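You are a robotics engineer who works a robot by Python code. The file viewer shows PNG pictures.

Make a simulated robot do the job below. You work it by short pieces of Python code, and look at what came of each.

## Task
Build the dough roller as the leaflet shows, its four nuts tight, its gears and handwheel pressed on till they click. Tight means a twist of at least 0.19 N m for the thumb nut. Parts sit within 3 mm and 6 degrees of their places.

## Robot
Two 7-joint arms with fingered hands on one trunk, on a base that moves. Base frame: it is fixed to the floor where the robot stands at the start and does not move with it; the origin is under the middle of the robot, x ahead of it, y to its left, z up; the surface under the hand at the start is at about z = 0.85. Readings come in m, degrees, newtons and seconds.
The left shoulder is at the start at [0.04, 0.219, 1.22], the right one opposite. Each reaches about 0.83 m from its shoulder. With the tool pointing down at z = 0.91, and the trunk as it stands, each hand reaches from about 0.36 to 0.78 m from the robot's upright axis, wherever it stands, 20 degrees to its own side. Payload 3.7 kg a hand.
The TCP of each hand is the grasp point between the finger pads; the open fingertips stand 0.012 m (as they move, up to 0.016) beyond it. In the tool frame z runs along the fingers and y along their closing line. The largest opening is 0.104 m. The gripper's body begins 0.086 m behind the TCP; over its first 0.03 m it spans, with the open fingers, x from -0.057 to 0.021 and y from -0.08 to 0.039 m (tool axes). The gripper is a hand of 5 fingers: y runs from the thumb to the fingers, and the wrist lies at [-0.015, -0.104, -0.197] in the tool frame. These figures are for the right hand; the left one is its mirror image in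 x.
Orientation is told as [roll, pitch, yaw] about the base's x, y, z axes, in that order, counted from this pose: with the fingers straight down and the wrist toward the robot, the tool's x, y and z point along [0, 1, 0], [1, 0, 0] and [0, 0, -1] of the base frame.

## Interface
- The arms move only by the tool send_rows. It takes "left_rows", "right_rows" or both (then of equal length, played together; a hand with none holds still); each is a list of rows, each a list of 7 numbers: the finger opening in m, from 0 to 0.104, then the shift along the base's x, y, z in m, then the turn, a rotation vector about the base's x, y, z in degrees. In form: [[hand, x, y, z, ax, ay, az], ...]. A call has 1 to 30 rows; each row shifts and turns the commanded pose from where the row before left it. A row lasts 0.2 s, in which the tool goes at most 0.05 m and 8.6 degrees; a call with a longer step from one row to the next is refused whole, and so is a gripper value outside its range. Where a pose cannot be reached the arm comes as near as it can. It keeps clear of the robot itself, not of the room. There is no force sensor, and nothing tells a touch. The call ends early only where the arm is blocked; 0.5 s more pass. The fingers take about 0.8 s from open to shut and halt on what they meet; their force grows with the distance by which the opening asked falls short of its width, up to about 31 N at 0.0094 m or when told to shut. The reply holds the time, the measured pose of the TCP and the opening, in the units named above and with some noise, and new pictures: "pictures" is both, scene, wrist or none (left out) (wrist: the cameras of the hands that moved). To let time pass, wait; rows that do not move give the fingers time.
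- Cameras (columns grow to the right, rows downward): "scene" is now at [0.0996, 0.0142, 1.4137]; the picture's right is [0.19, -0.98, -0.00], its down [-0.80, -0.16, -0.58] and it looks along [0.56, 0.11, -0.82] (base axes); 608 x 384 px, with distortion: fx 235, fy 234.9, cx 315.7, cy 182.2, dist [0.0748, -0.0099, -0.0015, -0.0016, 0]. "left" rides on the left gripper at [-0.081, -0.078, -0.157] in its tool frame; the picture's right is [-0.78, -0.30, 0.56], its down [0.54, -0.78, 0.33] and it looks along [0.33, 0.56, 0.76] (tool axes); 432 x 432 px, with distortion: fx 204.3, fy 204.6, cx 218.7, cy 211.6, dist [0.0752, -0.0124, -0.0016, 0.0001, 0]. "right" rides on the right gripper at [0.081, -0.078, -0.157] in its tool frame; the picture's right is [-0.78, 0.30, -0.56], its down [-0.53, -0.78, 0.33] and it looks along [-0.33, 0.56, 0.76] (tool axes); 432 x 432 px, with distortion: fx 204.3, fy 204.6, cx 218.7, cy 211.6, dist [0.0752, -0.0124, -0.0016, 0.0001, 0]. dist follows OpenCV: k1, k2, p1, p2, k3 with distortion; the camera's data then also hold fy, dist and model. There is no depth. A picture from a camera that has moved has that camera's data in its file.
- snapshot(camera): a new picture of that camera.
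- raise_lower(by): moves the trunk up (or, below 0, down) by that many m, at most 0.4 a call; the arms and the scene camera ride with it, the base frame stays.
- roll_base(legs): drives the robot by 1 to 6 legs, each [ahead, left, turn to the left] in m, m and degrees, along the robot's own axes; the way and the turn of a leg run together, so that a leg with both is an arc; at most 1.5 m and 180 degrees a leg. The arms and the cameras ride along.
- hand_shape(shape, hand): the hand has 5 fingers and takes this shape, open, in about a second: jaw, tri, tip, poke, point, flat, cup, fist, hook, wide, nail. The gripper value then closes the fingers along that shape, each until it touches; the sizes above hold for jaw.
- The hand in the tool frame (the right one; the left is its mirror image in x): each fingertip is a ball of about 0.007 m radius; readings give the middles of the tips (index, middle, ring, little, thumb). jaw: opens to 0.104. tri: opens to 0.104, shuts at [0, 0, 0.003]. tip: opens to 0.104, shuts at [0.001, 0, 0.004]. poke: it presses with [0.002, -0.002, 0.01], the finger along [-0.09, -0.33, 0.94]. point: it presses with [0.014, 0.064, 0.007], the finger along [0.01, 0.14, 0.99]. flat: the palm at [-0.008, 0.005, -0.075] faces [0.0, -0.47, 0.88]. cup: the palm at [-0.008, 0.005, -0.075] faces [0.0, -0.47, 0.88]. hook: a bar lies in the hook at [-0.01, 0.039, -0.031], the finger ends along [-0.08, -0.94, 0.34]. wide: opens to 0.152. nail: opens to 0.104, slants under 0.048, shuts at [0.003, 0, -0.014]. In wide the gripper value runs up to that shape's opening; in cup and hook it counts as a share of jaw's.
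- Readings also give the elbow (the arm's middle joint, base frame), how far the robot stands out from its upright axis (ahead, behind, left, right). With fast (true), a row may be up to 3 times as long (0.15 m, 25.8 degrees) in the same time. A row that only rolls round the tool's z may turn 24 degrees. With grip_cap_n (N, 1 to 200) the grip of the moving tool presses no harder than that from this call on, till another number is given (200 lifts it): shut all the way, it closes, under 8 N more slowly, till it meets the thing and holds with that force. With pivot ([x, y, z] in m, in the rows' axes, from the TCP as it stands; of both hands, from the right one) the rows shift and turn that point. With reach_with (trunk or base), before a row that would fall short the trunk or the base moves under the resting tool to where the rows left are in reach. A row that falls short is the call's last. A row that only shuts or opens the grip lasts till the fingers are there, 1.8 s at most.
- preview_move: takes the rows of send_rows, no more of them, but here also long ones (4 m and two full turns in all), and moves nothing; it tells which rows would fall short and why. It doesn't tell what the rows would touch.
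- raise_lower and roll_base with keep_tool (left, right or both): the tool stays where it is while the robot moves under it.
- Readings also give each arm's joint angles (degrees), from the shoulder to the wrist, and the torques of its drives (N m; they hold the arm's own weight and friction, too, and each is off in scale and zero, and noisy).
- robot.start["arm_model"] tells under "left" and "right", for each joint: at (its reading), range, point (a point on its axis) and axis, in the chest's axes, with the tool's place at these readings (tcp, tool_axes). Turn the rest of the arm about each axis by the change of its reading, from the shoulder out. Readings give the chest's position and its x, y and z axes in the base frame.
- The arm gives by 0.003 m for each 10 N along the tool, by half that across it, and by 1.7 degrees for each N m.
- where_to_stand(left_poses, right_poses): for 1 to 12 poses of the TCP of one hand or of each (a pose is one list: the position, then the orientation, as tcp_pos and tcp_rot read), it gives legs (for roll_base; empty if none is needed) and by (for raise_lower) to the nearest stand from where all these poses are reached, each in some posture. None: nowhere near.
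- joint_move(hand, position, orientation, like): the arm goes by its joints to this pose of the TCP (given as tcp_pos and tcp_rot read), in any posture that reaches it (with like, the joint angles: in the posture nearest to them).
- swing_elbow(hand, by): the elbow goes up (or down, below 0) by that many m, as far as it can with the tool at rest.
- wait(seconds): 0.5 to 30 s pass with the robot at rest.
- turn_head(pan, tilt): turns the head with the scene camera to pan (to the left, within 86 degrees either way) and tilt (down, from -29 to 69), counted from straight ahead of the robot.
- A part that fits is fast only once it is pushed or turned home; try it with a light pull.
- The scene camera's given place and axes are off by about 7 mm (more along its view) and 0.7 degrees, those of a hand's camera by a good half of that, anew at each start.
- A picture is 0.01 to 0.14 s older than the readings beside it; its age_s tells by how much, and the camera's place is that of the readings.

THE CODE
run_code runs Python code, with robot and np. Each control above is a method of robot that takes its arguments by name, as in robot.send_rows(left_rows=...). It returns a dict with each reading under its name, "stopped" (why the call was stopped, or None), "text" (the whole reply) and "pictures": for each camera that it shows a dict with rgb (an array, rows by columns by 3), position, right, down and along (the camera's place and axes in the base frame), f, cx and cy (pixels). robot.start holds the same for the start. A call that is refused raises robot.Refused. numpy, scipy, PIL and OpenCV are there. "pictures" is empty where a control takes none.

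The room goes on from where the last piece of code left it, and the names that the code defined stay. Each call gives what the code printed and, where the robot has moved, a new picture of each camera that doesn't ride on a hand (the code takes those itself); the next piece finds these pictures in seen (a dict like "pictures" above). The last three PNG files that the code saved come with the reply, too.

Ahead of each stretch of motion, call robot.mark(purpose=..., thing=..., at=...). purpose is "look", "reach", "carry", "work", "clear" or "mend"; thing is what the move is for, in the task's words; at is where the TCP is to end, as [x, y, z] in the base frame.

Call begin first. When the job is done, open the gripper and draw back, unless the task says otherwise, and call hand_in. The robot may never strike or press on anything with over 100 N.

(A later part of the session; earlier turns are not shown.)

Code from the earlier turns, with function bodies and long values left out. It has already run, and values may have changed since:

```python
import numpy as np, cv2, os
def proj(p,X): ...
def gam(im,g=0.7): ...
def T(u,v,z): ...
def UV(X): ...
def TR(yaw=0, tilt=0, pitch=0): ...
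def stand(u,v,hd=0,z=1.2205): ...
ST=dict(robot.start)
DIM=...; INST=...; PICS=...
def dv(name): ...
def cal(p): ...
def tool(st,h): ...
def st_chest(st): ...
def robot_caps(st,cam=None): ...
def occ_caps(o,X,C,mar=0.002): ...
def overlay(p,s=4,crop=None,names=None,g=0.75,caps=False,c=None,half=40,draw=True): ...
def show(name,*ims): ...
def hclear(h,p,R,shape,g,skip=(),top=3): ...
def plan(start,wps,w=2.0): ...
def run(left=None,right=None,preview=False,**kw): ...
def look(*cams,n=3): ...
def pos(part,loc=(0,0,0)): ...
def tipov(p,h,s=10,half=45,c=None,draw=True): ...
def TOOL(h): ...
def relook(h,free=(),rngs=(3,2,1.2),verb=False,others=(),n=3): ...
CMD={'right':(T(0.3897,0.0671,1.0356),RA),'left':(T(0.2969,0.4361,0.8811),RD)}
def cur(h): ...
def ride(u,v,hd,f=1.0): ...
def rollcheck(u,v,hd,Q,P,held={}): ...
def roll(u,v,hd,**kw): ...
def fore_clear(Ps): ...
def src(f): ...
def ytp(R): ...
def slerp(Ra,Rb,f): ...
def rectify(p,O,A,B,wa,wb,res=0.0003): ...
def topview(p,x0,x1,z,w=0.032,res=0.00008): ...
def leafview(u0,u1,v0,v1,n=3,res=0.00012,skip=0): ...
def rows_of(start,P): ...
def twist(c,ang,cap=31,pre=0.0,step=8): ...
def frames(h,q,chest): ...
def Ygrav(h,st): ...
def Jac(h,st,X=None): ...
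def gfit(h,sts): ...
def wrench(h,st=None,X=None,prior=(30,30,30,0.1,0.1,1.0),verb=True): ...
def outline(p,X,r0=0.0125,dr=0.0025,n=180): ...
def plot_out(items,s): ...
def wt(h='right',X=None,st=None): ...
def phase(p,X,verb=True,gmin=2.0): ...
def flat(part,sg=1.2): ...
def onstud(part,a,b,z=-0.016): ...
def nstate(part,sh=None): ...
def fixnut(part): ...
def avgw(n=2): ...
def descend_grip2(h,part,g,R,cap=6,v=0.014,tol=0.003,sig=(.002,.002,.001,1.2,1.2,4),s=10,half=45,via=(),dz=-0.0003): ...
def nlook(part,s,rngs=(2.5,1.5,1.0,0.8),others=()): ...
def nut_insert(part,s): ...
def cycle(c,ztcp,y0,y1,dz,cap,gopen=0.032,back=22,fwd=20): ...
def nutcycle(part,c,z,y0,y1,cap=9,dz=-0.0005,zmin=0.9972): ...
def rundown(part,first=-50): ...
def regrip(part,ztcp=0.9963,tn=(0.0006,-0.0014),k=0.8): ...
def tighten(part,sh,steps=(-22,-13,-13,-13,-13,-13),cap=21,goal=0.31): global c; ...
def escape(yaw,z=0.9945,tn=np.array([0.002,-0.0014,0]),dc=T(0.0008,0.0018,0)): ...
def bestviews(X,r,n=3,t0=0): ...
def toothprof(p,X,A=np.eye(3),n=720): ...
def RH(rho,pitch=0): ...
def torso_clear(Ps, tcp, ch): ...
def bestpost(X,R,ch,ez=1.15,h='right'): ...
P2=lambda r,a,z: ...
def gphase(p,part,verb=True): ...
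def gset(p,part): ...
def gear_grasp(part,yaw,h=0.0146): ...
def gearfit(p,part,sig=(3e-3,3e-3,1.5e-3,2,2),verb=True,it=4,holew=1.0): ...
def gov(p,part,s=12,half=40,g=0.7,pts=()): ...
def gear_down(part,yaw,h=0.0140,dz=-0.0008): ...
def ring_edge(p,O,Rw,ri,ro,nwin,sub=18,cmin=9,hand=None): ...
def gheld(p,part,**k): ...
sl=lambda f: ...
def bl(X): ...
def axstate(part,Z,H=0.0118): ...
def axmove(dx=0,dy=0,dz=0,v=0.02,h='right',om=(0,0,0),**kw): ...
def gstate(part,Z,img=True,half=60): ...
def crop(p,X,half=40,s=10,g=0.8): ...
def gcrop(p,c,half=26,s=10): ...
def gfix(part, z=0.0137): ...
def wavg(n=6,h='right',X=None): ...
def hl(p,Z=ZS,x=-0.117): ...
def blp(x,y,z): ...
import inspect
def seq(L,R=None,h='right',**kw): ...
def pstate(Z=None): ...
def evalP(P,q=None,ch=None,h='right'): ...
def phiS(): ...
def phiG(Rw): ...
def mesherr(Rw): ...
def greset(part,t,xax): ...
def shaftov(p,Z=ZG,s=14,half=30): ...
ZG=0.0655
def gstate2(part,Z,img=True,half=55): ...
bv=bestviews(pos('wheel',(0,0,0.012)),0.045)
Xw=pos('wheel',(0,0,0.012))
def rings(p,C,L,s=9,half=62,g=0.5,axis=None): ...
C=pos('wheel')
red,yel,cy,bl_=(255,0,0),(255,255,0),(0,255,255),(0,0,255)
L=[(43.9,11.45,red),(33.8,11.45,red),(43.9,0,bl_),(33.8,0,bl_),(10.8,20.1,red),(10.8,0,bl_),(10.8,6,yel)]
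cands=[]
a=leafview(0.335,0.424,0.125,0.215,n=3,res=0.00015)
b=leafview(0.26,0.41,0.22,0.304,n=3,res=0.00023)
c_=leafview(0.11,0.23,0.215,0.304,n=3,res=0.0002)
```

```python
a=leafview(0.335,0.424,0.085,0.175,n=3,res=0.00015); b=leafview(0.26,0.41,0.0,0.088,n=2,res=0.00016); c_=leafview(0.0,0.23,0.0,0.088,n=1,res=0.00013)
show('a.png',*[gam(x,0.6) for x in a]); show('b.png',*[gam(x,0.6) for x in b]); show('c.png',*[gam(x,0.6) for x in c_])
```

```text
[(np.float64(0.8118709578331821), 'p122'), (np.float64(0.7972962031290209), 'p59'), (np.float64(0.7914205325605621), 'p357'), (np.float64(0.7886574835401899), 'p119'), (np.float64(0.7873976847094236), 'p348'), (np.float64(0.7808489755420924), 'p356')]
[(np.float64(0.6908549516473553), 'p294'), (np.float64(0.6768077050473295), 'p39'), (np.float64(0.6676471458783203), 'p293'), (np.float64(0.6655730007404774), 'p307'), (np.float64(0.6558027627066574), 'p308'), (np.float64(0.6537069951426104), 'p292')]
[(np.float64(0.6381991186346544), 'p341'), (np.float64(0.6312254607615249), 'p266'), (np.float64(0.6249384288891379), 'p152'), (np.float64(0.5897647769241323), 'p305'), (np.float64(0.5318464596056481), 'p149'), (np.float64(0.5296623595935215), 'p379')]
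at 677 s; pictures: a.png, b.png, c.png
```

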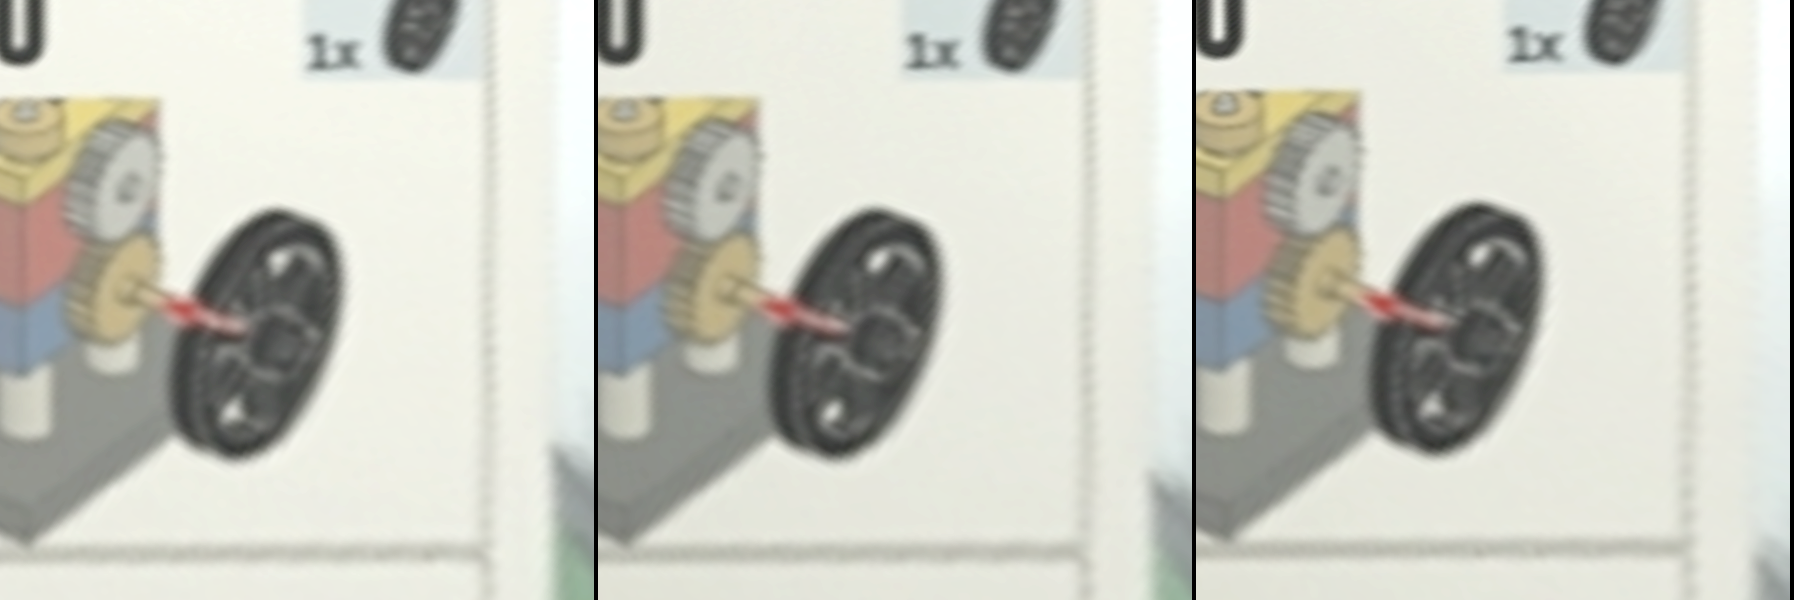

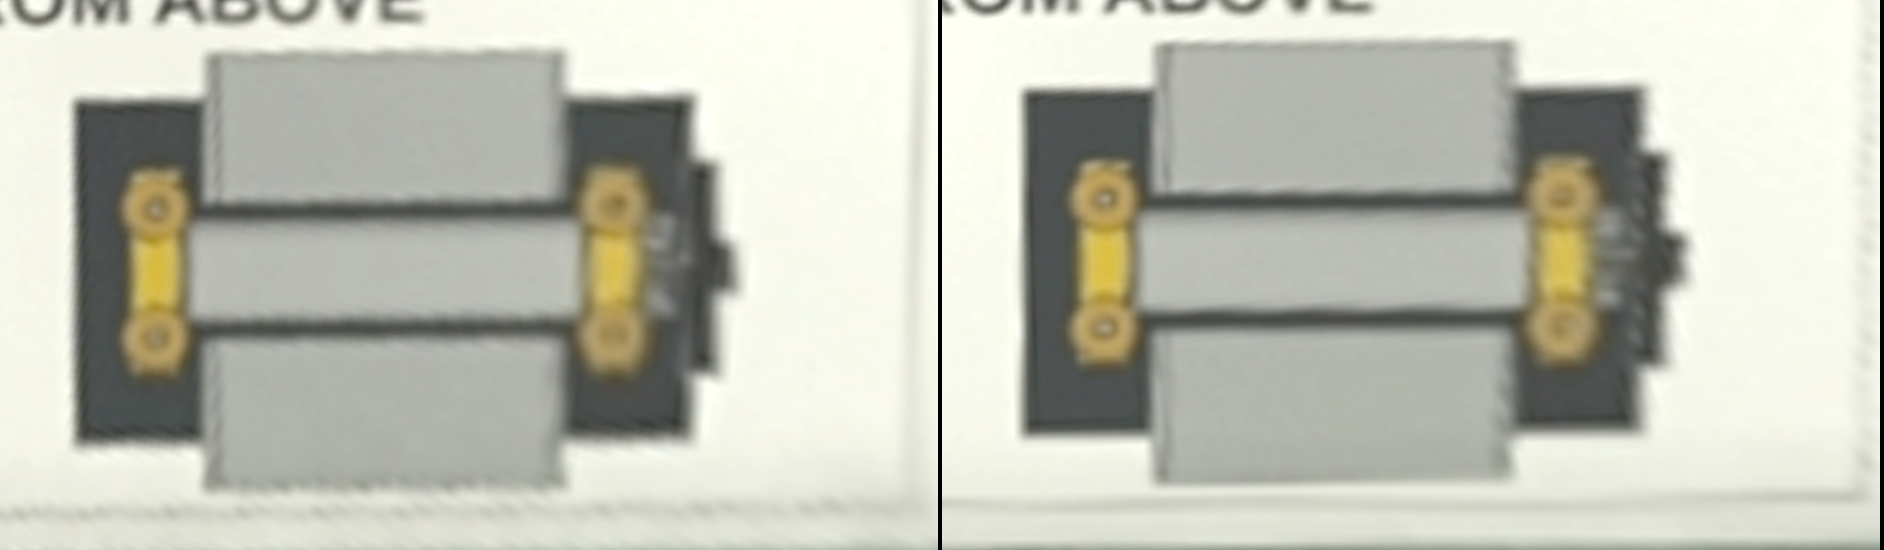

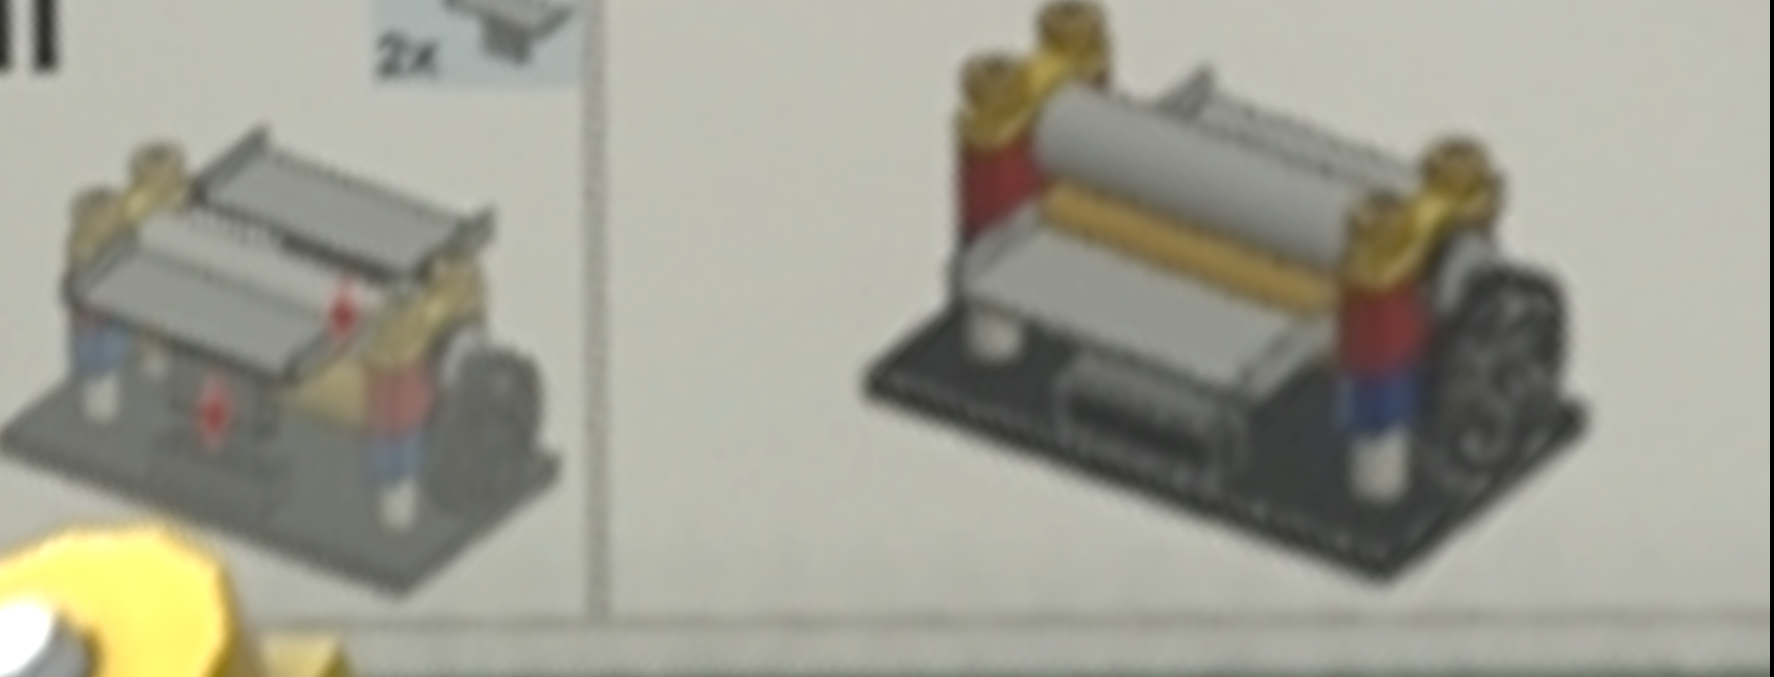

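```python
ex,ey=T(1,0,0)-T(0,0,0),T(0,1,0)-T(0,0,0)
def wrect(p,z,C=None,res=0.00014,w=0.1):
    C=pos('wheel') if C is None else C; n=int(w/res); a=(np.arange(n)-n/2)*res; A,B=np.meshgrid(a,a)
    X=C+[0,0,z]+A[...,None]*(-ey)+B[...,None]*(-ex); uv=proj(cal(p),X.reshape(-1,3)).reshape(n,n,2).astype(np.float32)
    return gam(cv2.remap(p['rgb'],uv[...,0],uv[...,1],cv2.INTER_CUBIC),0.6)
def spokeang(p,z,C=None):
    C=pos('wheel') if C is None else C; th=np.radians(np.arange(0,360,0.5)); g=cv2.cvtColor(p['rgb'],cv2.COLOR_RGB2GRAY).astype(np.float32); prof=[]
    for r in (0.02,0.023,0.026):
        X=C+[0,0,z]+r*(np.cos(th)[:,None]*ex+np.sin(th)[:,None]*ey); uv=proj(cal(p),X).astype(np.float32); prof.append(cv2.remap(g,uv[None,:,0],uv[None,:,1],cv2.INTER_LINEAR)[0])
    f=-np.mean(prof,0); zz=(f*np.exp(-6j*th)).mean(); return round(-np.degrees(np.angle(zz))/6,1),round(abs(zz),1)
for b in bv: print(b['id'],[spokeang(b,z) for z in (0.005,0.008,0.010)])
ims=[]
for b,z in ((bv[0],0.010),(bv[2],0.010)):
    im=wrect(b,z).copy(); n=im.shape[0]
    for r in (0.0108,0.0338,0.0439): cv2.circle(im,(n//2,n//2),int(r/0.00014),(255,0,0),1)
    ims.append(im)
show('a.png',*ims)
```

```text
p58 [(np.float64(3.5), np.float64(7.1)), (np.float64(3.4), np.float64(6.4)), (np.float64(3.3), np.float64(5.6))]
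p57 [(np.float64(3.6), np.float64(7.4)), (np.float64(3.4), np.float64(6.6)), (np.float64(3.3), np.float64(5.9))]
p54 [(np.float64(2.8), np.float64(5.7)), (np.float64(2.7), np.float64(5.5)), (np.float64(2.6), np.float64(5.3))]
at 677 s; pictures: a.png
```

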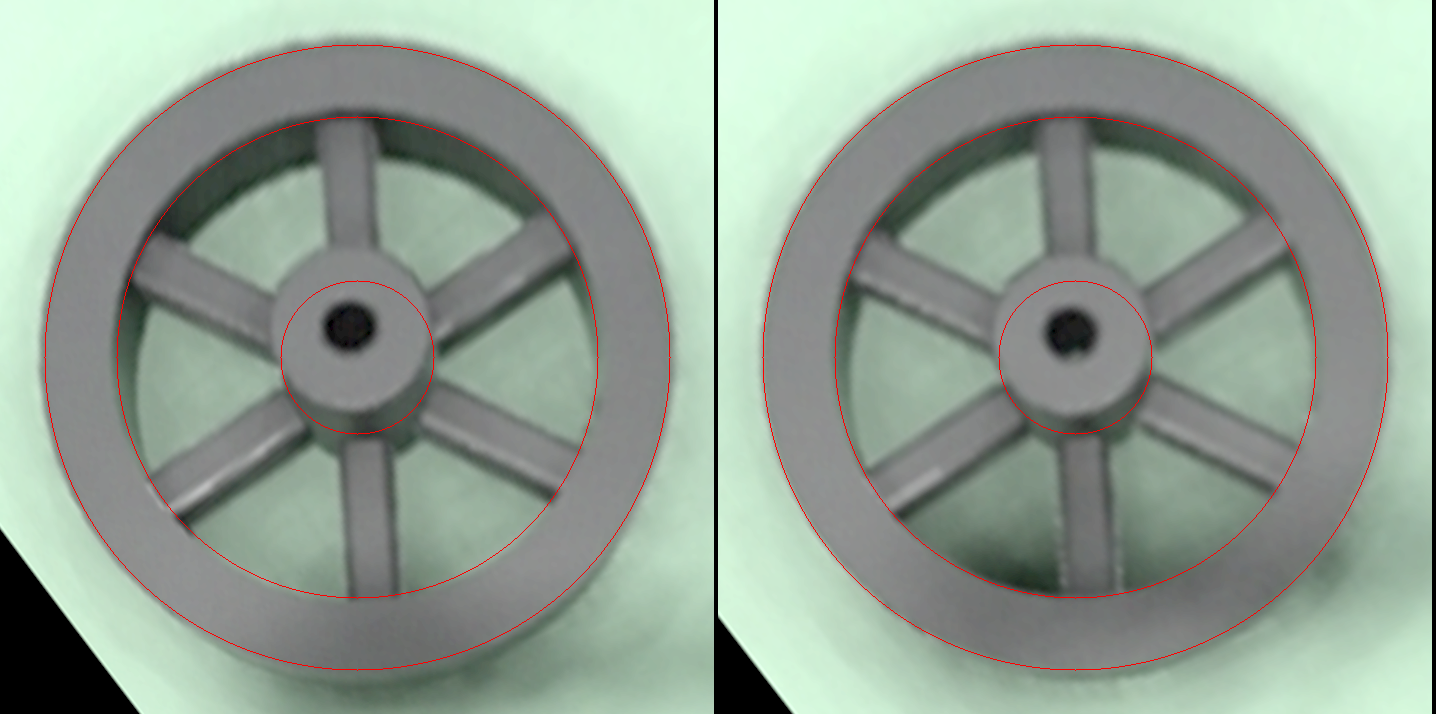

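```python
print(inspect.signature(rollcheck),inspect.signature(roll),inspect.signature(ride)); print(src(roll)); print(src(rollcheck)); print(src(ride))
print(ST['robot x, y, heading'], UV(np.r_[ST['robot x, y, heading'][:2],0]))
Xw=pos('wheel',(0,0,0.022))
for yw in (33.3,-26.7):
    print('yaw',yw,hclear('right',Xw,TR(yw),'tri',0.035,skip=('wheel',),top=3))
    for su,sv in ((-0.07,0.097),(-0.04,0.09),(-0.01,0.08)):
        ch=stand(su,sv,21.4); o=bestpost(Xw,TR(yw),ch)
        if o is None: print(su,None); continue
        Q,E,W=o; i=np.argmin(np.abs(E[:,2]-1.17)); print(su,len(Q),Q[i].round(0),(UV(E[i])*1e3).round(0))
```

```text
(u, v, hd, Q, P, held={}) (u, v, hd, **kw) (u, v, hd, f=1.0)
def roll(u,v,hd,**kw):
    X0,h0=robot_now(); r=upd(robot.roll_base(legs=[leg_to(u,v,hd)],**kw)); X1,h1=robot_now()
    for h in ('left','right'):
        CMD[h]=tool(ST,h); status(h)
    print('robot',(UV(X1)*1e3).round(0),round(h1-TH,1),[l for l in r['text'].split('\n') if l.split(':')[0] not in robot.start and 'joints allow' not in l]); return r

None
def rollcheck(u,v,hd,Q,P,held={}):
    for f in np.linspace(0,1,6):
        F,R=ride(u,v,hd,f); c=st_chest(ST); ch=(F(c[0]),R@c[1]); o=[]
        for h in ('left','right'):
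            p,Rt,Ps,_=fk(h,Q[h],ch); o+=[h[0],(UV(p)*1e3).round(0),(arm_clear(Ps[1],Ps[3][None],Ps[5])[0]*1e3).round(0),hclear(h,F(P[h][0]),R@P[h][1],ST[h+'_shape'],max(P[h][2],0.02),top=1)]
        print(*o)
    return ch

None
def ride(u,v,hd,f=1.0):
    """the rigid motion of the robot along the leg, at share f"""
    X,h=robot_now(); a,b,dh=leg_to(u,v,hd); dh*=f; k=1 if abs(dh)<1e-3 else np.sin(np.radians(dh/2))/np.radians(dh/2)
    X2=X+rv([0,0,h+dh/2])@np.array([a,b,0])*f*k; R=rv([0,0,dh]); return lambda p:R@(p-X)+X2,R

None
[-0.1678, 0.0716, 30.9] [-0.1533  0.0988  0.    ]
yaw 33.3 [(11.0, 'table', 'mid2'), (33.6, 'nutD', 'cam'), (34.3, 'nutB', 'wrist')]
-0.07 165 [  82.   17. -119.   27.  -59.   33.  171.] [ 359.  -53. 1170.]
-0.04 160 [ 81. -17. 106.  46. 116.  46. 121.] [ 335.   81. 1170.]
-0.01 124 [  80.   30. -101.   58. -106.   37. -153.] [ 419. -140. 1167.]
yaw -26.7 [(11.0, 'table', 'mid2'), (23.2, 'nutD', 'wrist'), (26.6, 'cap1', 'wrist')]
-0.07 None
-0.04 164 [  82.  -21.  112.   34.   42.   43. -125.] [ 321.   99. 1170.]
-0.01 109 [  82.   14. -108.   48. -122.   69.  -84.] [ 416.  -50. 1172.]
at 677 s; pictures: none, as the robot has not moved
```

```python
import time
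q0=np.array(ST['right_joint angles']); CH=st_chest(ST); RGc=CMD['right'][1]; YW=33.3; Rw_=TR(YW)
su,sv=-0.03,0.088
F,Rr=ride(su,sv,21.2); dX=F(np.zeros(3))
Xtop=pos('wheel')+[0,0,0.195]; Xpre=Rr.T@(Xtop-dX); Rpre=Rr.T@Rw_; print((UV(Xpre)*1e3).round(0),ytp(Rpre))
pre=[(blp(-123,2.6,67.9),RGc,0.048),(blp(-133,2.4,68),RGc,0.048),(blp(-146,2,68),RGc,0.048)]
def mk(x):
    wps=[dict(p=blp(-164,0,69),R=RGc,g=0.048,v=0.07),dict(p=T(*x[0:3]),R=slerp(Rpre,RGc,x[3]),g=0.048,v=0.12),dict(p=T(*x[4:7]),R=slerp(Rpre,RGc,x[7]),g=0.036,v=0.15),dict(p=Xpre,R=Rpre,g=0.036,v=0.15)]
    return pre+plan(pre[-1],wps)
def score(x,verb=False):
    P=mk(x); Q,mar,c,e,an=evalP(P); L=sum(np.linalg.norm(P[i+1][0]-P[i][0]) for i in range(len(P)-1))
    cl=min(hclear('right',p_,R_,'tri',g_,top=1)[0][0] for p_,R_,g_ in P[4:])
    s=L+0.003*len(P)+0.03*max(0,6-mar.min())+0.01*max(0,22-cl)+100*e+0.05*an+2*max(0,0.05-c.min())
    if verb: print('L %.3f n %d'%(L,len(P)),mar.round(0),cl,(c*1e3).round(0),e,an,Q[-1].round(0))
    return s
x=np.array([0.335,0.02,0.95,0.9,0.42,-0.01,1.03,0.5]); t0=time.time(); best=score(x,True); print(time.time()-t0)
rng=np.random.default_rng(0); sg=np.array([0.015,0.025,0.025,0.06]*2)
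while time.time()-t0<100:
    y_=x+sg*rng.normal(size=8)*(rng.random(8)<0.5); y_[3]=min(y_[3],1); s=score(y_)
    if s<best: x,best=y_,s
print(x.round(3),best); score(x,True); xsw=x
```

```text
[ 568.  142. 1052.] [33.3  0.  -0. ]
L 0.436 n 22 [ 76.  55.  26.   5.  85.  32. 152.] 3.2 [216. 135. 254. 107. 174.] 1.8184268356712208e-08 3.4065358664961582e-06 [ 92.  32. -87.  59.  79. -58.  18.]
0.14200854301452637
[ 0.337 -0.047  0.979  1.     0.475  0.016  1.064  1.015] 0.5232951939790127
L 0.451 n 24 [ 69.  55.  21.   7.  82.  32. 154.] 22.5 [216. 115. 254. 107. 144.] 2.1685988055289165e-08 2.5575160053437256e-06 [ 94.  32. -91.  59.  82. -57.  18.]
at 677 s; pictures: none, as the robot has not moved
```

```python
def score(x,verb=False):
    P=mk(x); Q,mar,c,e,an=evalP(P); L=sum(np.linalg.norm(P[i+1][0]-P[i][0]) for i in range(len(P)-1))
    cl=min(hclear('right',p_,R_,'tri',g_,top=1)[0][0] for p_,R_,g_ in P[4:])
    s=L+0.02*len(P)+0.03*max(0,6-mar.min())+0.01*max(0,22-cl)+100*e+0.05*an+2*max(0,0.05-c.min())
    if verb: print('L %.3f n %d'%(L,len(P)),mar.round(0),cl,(c*1e3).round(0),e,an,Q[-1].round(0))
    return s
x=np.array([0.337,-0.047,0.979,0.88,0.46,-0.02,1.06,0.55]); best=score(x,True); t0=time.time()
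while time.time()-t0<80:
    y_=x+0.7*sg*rng.normal(size=8)*(rng.random(8)<0.5); y_[3]=min(y_[3],0.95); y_[7]=min(y_[7],0.65); s=score(y_)
    if s<best: x,best=y_,s
print(x.round(3),best); score(x,True); xsw=x; P=mk(x)
for p_,R_,g_ in P: print((UV(p_)*1e3).round(0),round(g_,3),hclear('right',p_,R_,'tri',g_,top=2))
Q,*_=evalP(P); ch=rollcheck(su,sv,21.2,dict(left=np.array(ST['left_joint angles']),right=Q[-1]),dict(left=cur('left'),right=P[-1]))
Pd=[(pos('wheel')+[0,0,z_],Rw_,0.036) for z_ in (0.195,0.15,0.1,0.06,0.022)]
Q2,mar,c,e,an=evalP(Pd,Q[-1],ch); print(Q2.round(0),mar.round(0),c.round(3),e,an)
```

```text
L 0.509 n 22 [ 68.  55.  23.   1.  82.  32. 154.] 5.6 [216.  98. 254. 107. 174.] 2.107732155091689e-08 3.803192903712311e-06 [ 94.  32. -92.  59.  82. -56.  18.]
[ 0.334 -0.057  0.949  0.95   0.454 -0.013  1.019  0.65 ] 0.9372775412549066
L 0.497 n 22 [ 71.  55.  19.   6.  81.  32. 153.] 22.0 [216.  99. 254. 107. 152.] 1.533426108427588e-08 2.7843170650047766e-06 [ 95.  32. -93.  59.  83. -56.  18.]
[360. 100. 925.] 0.048 [(5.4, 'gearG', 'thb2'), (5.9, 'gearS', 'thb2')]
[350. 101. 925.] 0.048 [(11.9, 'gearG', 'ix2'), (12.4, 'gearS', 'thb2')]
[337. 101. 925.] 0.048 [(20.4, 'gold', 'ix2'), (23.1, 'gearG', 'ix2')]
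[331.  94. 926.] 0.048 [(15.5, 'gold', 'mid2'), (26.3, 'gearG', 'mid2')]
[328.  37. 935.] 0.048 [(22.0, 'gold', 'mid2'), (27.2, 'gearG', 'mid2')]
[340. -32. 951.] 0.047 [(56.3, 'table', 'ix1'), (58.5, 'red1', 'mid2')]
[362. -47. 966.] 0.045 [(54.9, 'red1', 'mid1'), (56.5, 'cap2', 'mid1')]
[388. -37. 981.] 0.043 [(33.1, 'cap2', 'mid1'), (33.8, 'red1', 'mid1')]
[413. -28. 995.] 0.04 [(24.1, 'nutA', 'mid1'), (25.6, 'cap2', 'ix1')]
[ 438.  -18. 1009.] 0.038 [(23.3, 'nutA', 'ix1'), (27.9, 'cap2', 'ix1')]
[ 457.   -7. 1019.] 0.036 [(34.9, 'nutA', 'ix1'), (38.0, 'base', 'ix1')]
[ 469.    8. 1024.] 0.036 [(42.6, 'silver', 'ix1'), (49.0, 'nutA', 'ix1')]
[ 480.   23. 1027.] 0.036 [(41.1, 'silver', 'ix2'), (63.8, 'nutB', 'mid2')]
[ 491.   38. 1030.] 0.036 [(36.6, 'silver', 'ix2'), (53.3, 'nutB', 'mid2')]
[ 502.   53. 1033.] 0.036 [(35.9, 'silver', 'ix2'), (46.6, 'nutB', 'mid2')]
[ 513.   68. 1036.] 0.036 [(39.3, 'silver', 'ix2'), (44.5, 'nutB', 'mid2')]
[ 524.   83. 1039.] 0.036 [(39.2, 'nutD', 'ix2'), (41.1, 'base', 'mid2')]
[ 535.   98. 1042.] 0.036 [(36.0, 'base', 'mid2'), (37.2, 'nutD', 'ix2')]
[ 546.  112. 1046.] 0.036 [(37.1, 'base', 'mid2'), (40.3, 'nutD', 'mid2')]
[ 557.  127. 1049.] 0.036 [(43.6, 'base', 'mid2'), (44.2, 'nutD', 'mid2')]
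[ 565.  139. 1051.] 0.036 [(49.6, 'nutD', 'thb2'), (50.3, 'base', 'thb2')]
[ 568.  142. 1052.] 0.036 [(50.3, 'nutD', 'thb2'), (50.9, 'base', 'thb2')]
l [ 305.  342. 1192.] [238. 768. 542. 296.] [(66.9, 'leaflet', 'mid2')] r [ 568.  142. 1052.] [279. 320. 254. 317.] [(50.3, 'nutD', 'thb2')]
l [ 329.  340. 1192.] [232. 766. 517. 297.] [(67.6, 'leaflet', 'mid2')] r [ 592.  140. 1052.] [281. 318. 230. 316.] [(43.1, 'base', 'thb2')]
l [ 354.  338. 1192.] [226. 764. 493. 298.] [(68.2, 'leaflet', 'mid2')] r [ 617.  138. 1052.] [283. 315. 205. 314.] [(45.4, 'base', 'thb2')]
l [ 379.  335. 1192.] [221. 762. 468. 299.] [(69.0, 'leaflet', 'mid2')] r [ 642.  136. 1052.] [284. 313. 180. 312.] [(55.1, 'nutD', 'thb2')]
l [ 403.  333. 1192.] [216. 760. 443. 300.] [(69.7, 'leaflet', 'mid2')] r [ 666.  134. 1052.] [286. 311. 156. 311.] [(70.0, 'wallB', 'mid1')]
l [ 428.  331. 1192.] [213. 758. 419. 301.] [(70.6, 'leaflet', 'mid2')] r [ 691.  131. 1052.] [288. 309. 131. 309.] [(45.3, 'wallB', 'mid1')]
[[ 95.  32. -93.  59.  83. -56.  18.]
 [ 91.  32. -95.  59.  81. -51.  19.]
 [ 86.  31. -96.  58.  79. -46.  20.]
 [ 82.  30. -97.  55.  78. -42.  20.]
 [ 78.  28. -97.  51.  78. -38.  18.]] [ 75.  51.  50.  49.  81.  59. 152.] [0.2   0.309 0.131 0.174 0.031] 3.137496694108828e-08 4.8451756986936145e-06
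at 677 s; pictures: none, as the robot has not moved
```

```python
def mk(x):
    wps=[dict(p=blp(-166,0,69),R=RGc,g=0.048,v=0.015),dict(p=T(*x[0:3]),R=slerp(Rpre,RGc,x[3]),g=0.048,v=0.04),dict(p=T(*x[4:7]),R=slerp(Rpre,RGc,x[7]),g=0.036,v=0.04),dict(p=Xpre,R=Rpre,g=0.036,v=0.04)]
    return pre+plan(pre[-1],wps)
P=mk(xsw); score(xsw,True); print(max(np.linalg.norm(P[i+1][0]-P[i][0]) for i in range(len(P)-1)))
for p_,R_,g_ in P[:9]: print((UV(p_)*1e3).round(0),round(g_,3),hclear('right',p_,R_,'tri',g_,top=2))
robot.mark(purpose='clear',thing='gold gear',at=[float(x) for x in blp(-146,2,68)])
seq([(0,-118.3,2.9,67.9),(0.048,-118.3,2.9,67.9)],grip_cap_n=10)
run(right=P,preview=True)
```

```text
L 0.516 n 26 [ 71.  55.  17.   6.  81.  31. 153.] 11.6 [216.  97. 254. 107. 152.] 9.324487379907152e-09 1.9799070950398477e-06 [ 95.  32. -94.  59.  83. -56.  18.]
0.038722111890127614
[360. 100. 925.] 0.048 [(5.4, 'gearG', 'thb2'), (5.9, 'gearS', 'thb2')]
[350. 101. 925.] 0.048 [(11.9, 'gearG', 'ix2'), (12.4, 'gearS', 'thb2')]
[337. 101. 925.] 0.048 [(20.4, 'gold', 'ix2'), (23.1, 'gearG', 'ix2')]
[333. 101. 925.] 0.048 [(20.8, 'gold', 'ix2'), (25.3, 'table', 'ix1')]
[325.  97. 926.] 0.048 [(21.1, 'gold', 'ix2'), (26.4, 'table', 'ix1')]
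[320.  77. 929.] 0.048 [(11.6, 'gold', 'mid2'), (30.3, 'table', 'ix1')]
[323.  40. 935.] 0.048 [(21.2, 'gold', 'mid2'), (30.6, 'gearG', 'mid2')]
[328.   2. 940.] 0.048 [(43.0, 'red1', 'mid2'), (43.3, 'table', 'ix1')]
[333. -33. 947.] 0.048 [(50.7, 'table', 'ix1'), (60.4, 'base', 'ix2')]
right uvz [366.9  99.4 923.6] rpy [-90.   33.   86.6] gap 0.0473 E [ 246. -212. 1137.] q [71.4, 45.7, -120.5, 123.4, -24.2, -75.9, -3.9] t 678.0
   off [ 2.3 -1.  -1.1] [-0.   0.   0.3]
26 rows: every row is in reach
at 678 s; pictures: scene
```

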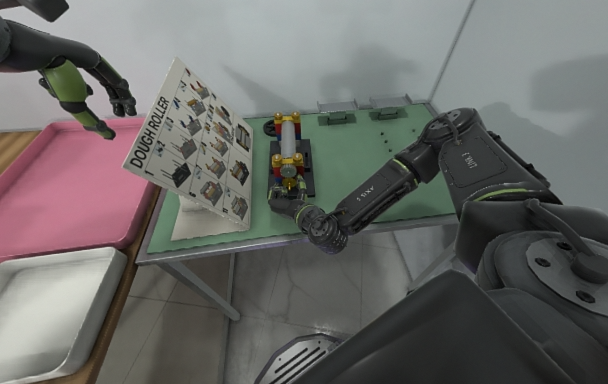

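```python
p=relook('right'); pG7=p; gearfit(p,'gearG',sig=(0.0007,0.0007,0.002,0.5,0.5),holew=0.01); gset(p,'gearG'); axstate('gearG',ZG)
robot.mark(purpose='reach',thing='handwheel',at=[float(x) for x in Xw])
run(right=P)
print(ST['right_joint angles'])
ch=rollcheck(su,sv,21.2,dict(left=np.array(ST['left_joint angles']),right=np.array(ST['right_joint angles'])),dict(left=cur('left'),right=cur('right')))
p=relook('right'); show('a.png',overlay(p,3))
```

```text
gearG d [0.15 0.67 2.29] [-0.3 -0.1] n 12 8 res out 0.13+-0.49 hole 0.36+-0.50
tooth phase 3.8 amp 10.8 vis 0.73
   inner face x -104.99  off y 0.14 z -0.59  tilt yaw 0.2 pitch -0.1
right uvz [ 569.4  140.1 1051.8] rpy [ 0.1 -0.1 33.5] gap 0.0368 E [ 276. -136. 1224.] q [90.7, 32.9, -84.8, 59.9, 77.3, -59.3, 17.4] t 683.5
   off [ 1.7 -2.1  0. ] [ 0.1 -0.   0.2]
[90.7, 32.9, -84.8, 59.9, 77.3, -59.3, 17.4]
l [ 304.  343. 1194.] [241. 769. 543. 297.] [(66.9, 'leaflet', 'mid2')] r [ 567.  140. 1055.] [283. 317. 255. 307.] [(50.3, 'nutD', 'thb2')]
l [ 329.  341. 1194.] [235. 767. 518. 298.] [(67.6, 'leaflet', 'mid2')] r [ 592.  137. 1055.] [285. 315. 231. 307.] [(43.1, 'base', 'thb2')]
l [ 353.  339. 1194.] [229. 765. 494. 299.] [(68.2, 'leaflet', 'mid2')] r [ 616.  135. 1055.] [287. 313. 206. 306.] [(45.4, 'base', 'thb2')]
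l [ 378.  336. 1194.] [224. 763. 469. 300.] [(69.0, 'leaflet', 'mid2')] r [ 641.  133. 1055.] [288. 311. 181. 306.] [(55.1, 'nutD', 'thb2')]
l [ 403.  334. 1194.] [219. 761. 444. 301.] [(69.7, 'leaflet', 'mid2')] r [ 666.  131. 1055.] [290. 308. 157. 305.] [(70.0, 'wallB', 'mid1')]
l [ 427.  332. 1194.] [216. 759. 420. 302.] [(70.6, 'leaflet', 'mid2')] r [ 690.  129. 1055.] [292. 306. 132. 305.] [(45.3, 'wallB', 'mid1')]
at 684 s; pictures: scene, a.png
```

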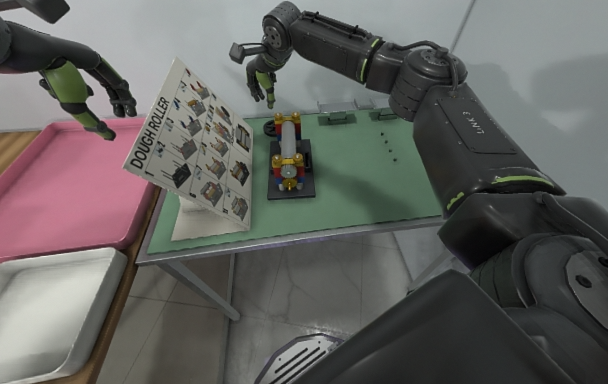

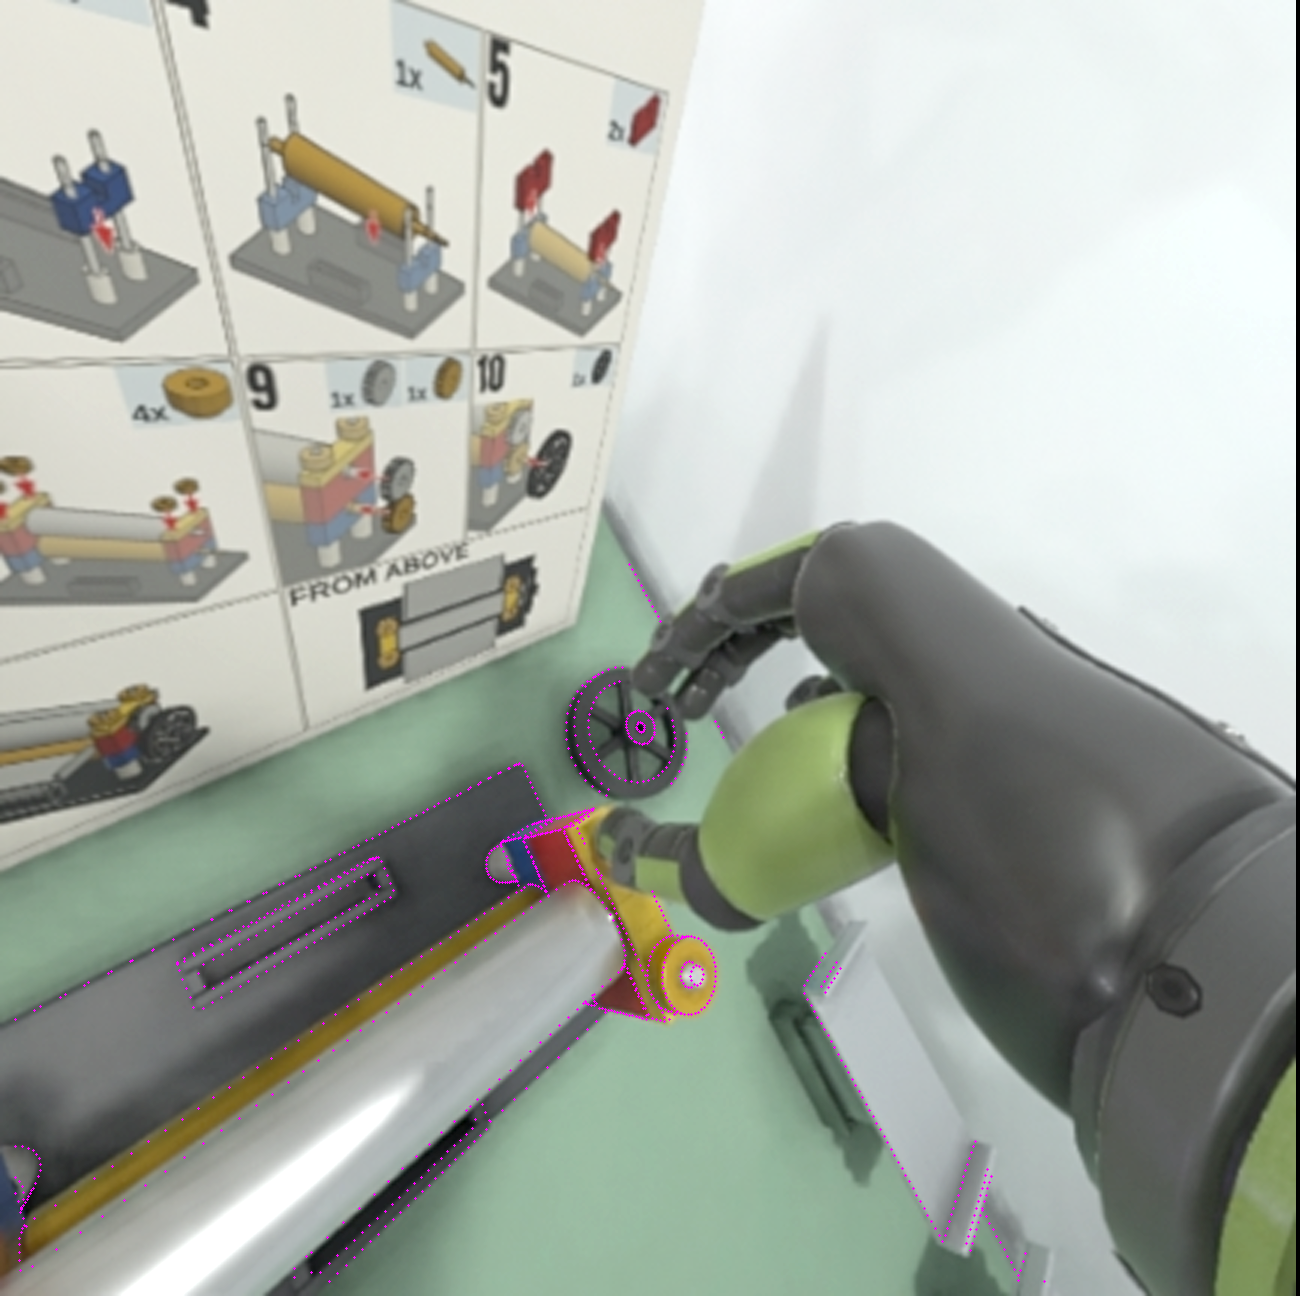

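```python
ps=look('scene'); ps=ps[0] if isinstance(ps,(list,tuple)) else ps
show('c.png',overlay(ps,14,c=blp(-110,0,80),half=32,draw=False))
r=roll(su,sv,21.2)
p=relook('right'); print((UV(TOOL('right')[0])*1e3).round(1),(UV(tool(ST,'right')[0])*1e3).round(1)); show('a.png',overlay(p,3))
```

```text
left uvz [ 428.9  333.8 1190.8] rpy [-0.1  0.2 -3.2] gap 0.0406 E [  96.  540. 1351.] q [118.9, 32.7, -96.9, 97.5, 90.5, -67.4, 43.6] t 685.5
right uvz [ 692.6  132.6 1050.6] rpy [ 0.  -0.1 33.7] gap 0.0368 E [ 399. -147. 1228.] q [90.7, 33.1, -84.9, 60.4, 77.1, -59.2, 17.6] t 685.5
robot [-32.  87.   0.] 21.4 []
[ 691.9  132.9 1050.8] [ 692.6  132.6 1050.6]
at 685 s; pictures: scene, c.png, a.png
```

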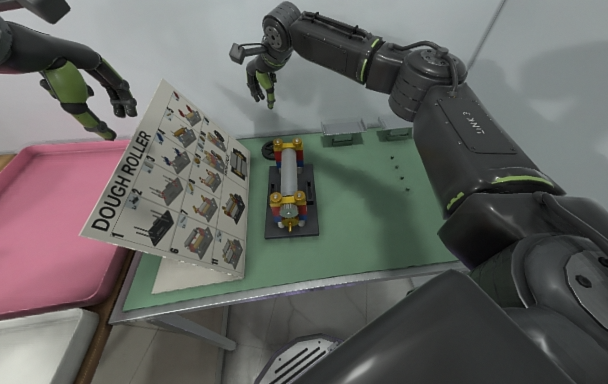

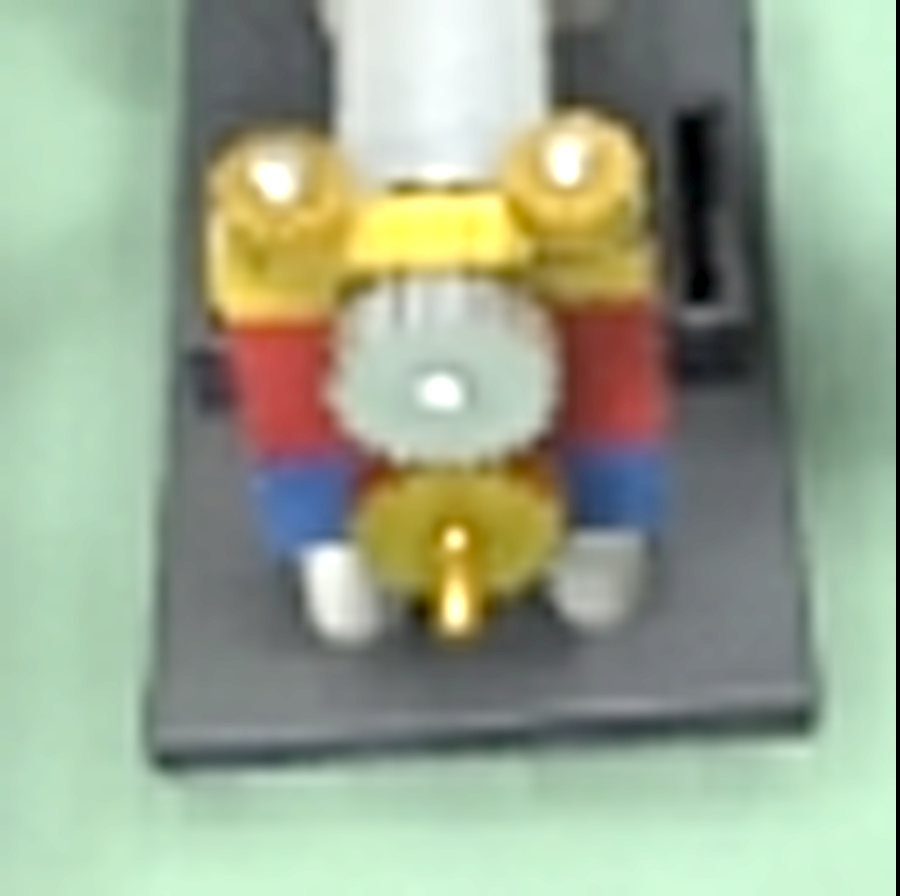

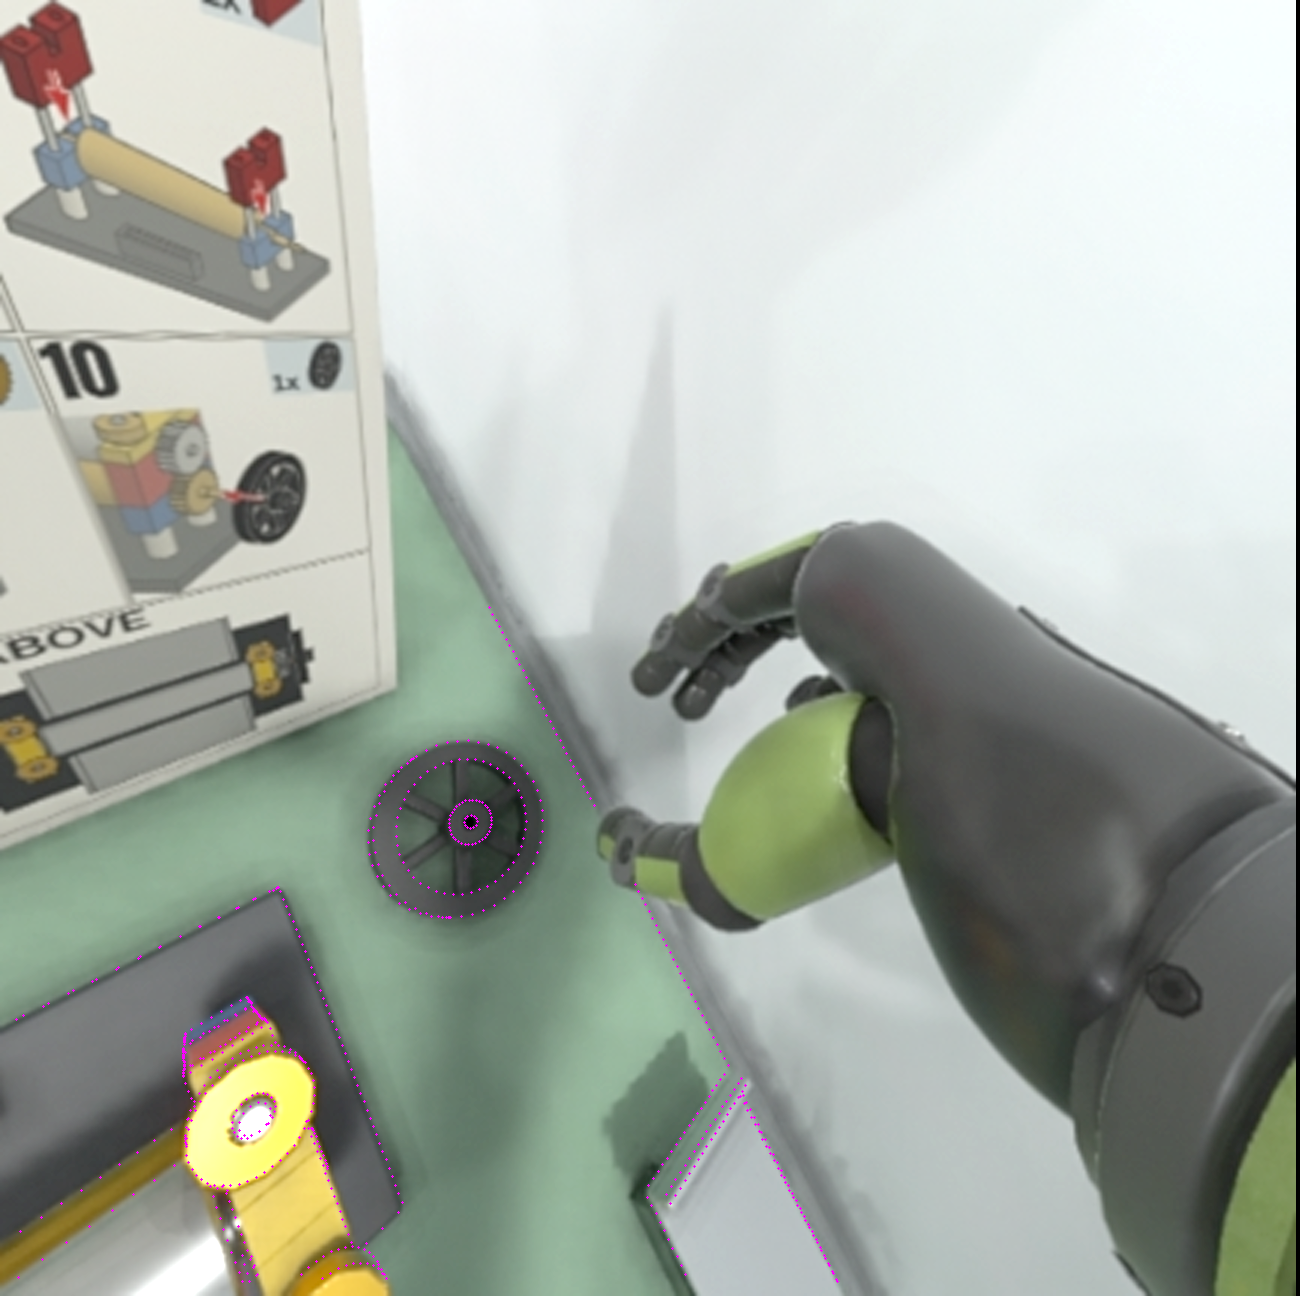

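```python
q0=np.array(ST['right_joint angles']); CH=st_chest(ST); Rw_=TR(YW)
Xg=pos('wheel')+[0,0,0.0222]
P=plan(cur('right'),[dict(p=Xg+[0,0,0.05],R=Rw_,g=0.036,v=0.035),dict(p=Xg+[0,0,0.018],R=Rw_,g=0.036,v=0.016)])
Q,mar,c,e,an=evalP(P+[(Xg,Rw_,0.036)]); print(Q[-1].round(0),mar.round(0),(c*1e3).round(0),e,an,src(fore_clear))
print([hclear('right',p_,R_,'tri',g_,skip=('wheel',),top=1)[0] for p_,R_,g_ in P])
```

```text
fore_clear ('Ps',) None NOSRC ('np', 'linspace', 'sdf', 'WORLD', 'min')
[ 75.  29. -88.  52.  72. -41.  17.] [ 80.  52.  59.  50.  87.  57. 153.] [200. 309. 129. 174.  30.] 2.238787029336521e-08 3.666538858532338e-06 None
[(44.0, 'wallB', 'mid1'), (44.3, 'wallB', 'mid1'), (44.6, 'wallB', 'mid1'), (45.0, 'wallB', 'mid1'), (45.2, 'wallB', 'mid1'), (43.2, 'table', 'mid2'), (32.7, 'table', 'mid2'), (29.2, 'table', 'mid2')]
at 685 s; pictures: none, as the robot has not moved
```

```python
run(right=P)
p=relook('right',['wheel']); a,B=TOOL('right'); print('wheel in tool',(B.T@(pos('wheel')-a)*1e3).round(1),(UV(pos('wheel'))*1e3).round(1),'vis-read',(UV(a-tool(ST,'right')[0])*1e3).round(1), spokeang(p,0.01))
Q,mar,c,e,an=evalP([(Xg,Rw_,0.036)],np.array(ST['right_joint angles'])); print(c.round(3))
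show('r.png',tipov(p,'right',8,70))
```

```text
right uvz [689.7 131.3 898.9] rpy [-0.1  0.1 33.1] gap 0.0368 E [ 393. -136. 1153.] q [75.6, 30.3, -86.7, 54.8, 70.5, -43.8, 19.0] t 687.5
   off [-1.4 -0.1  1.9] [-0.1  0.  -0.2]
wheel in tool [-2.1  1.  41.9] [690.  131.6 856.8] vis-read [-1.7  1.7 -0.2] (np.float64(10.4), np.float64(2.9))
[0.2   0.327 0.131 0.174 0.03 ]
at 687 s; pictures: scene, r.png
```

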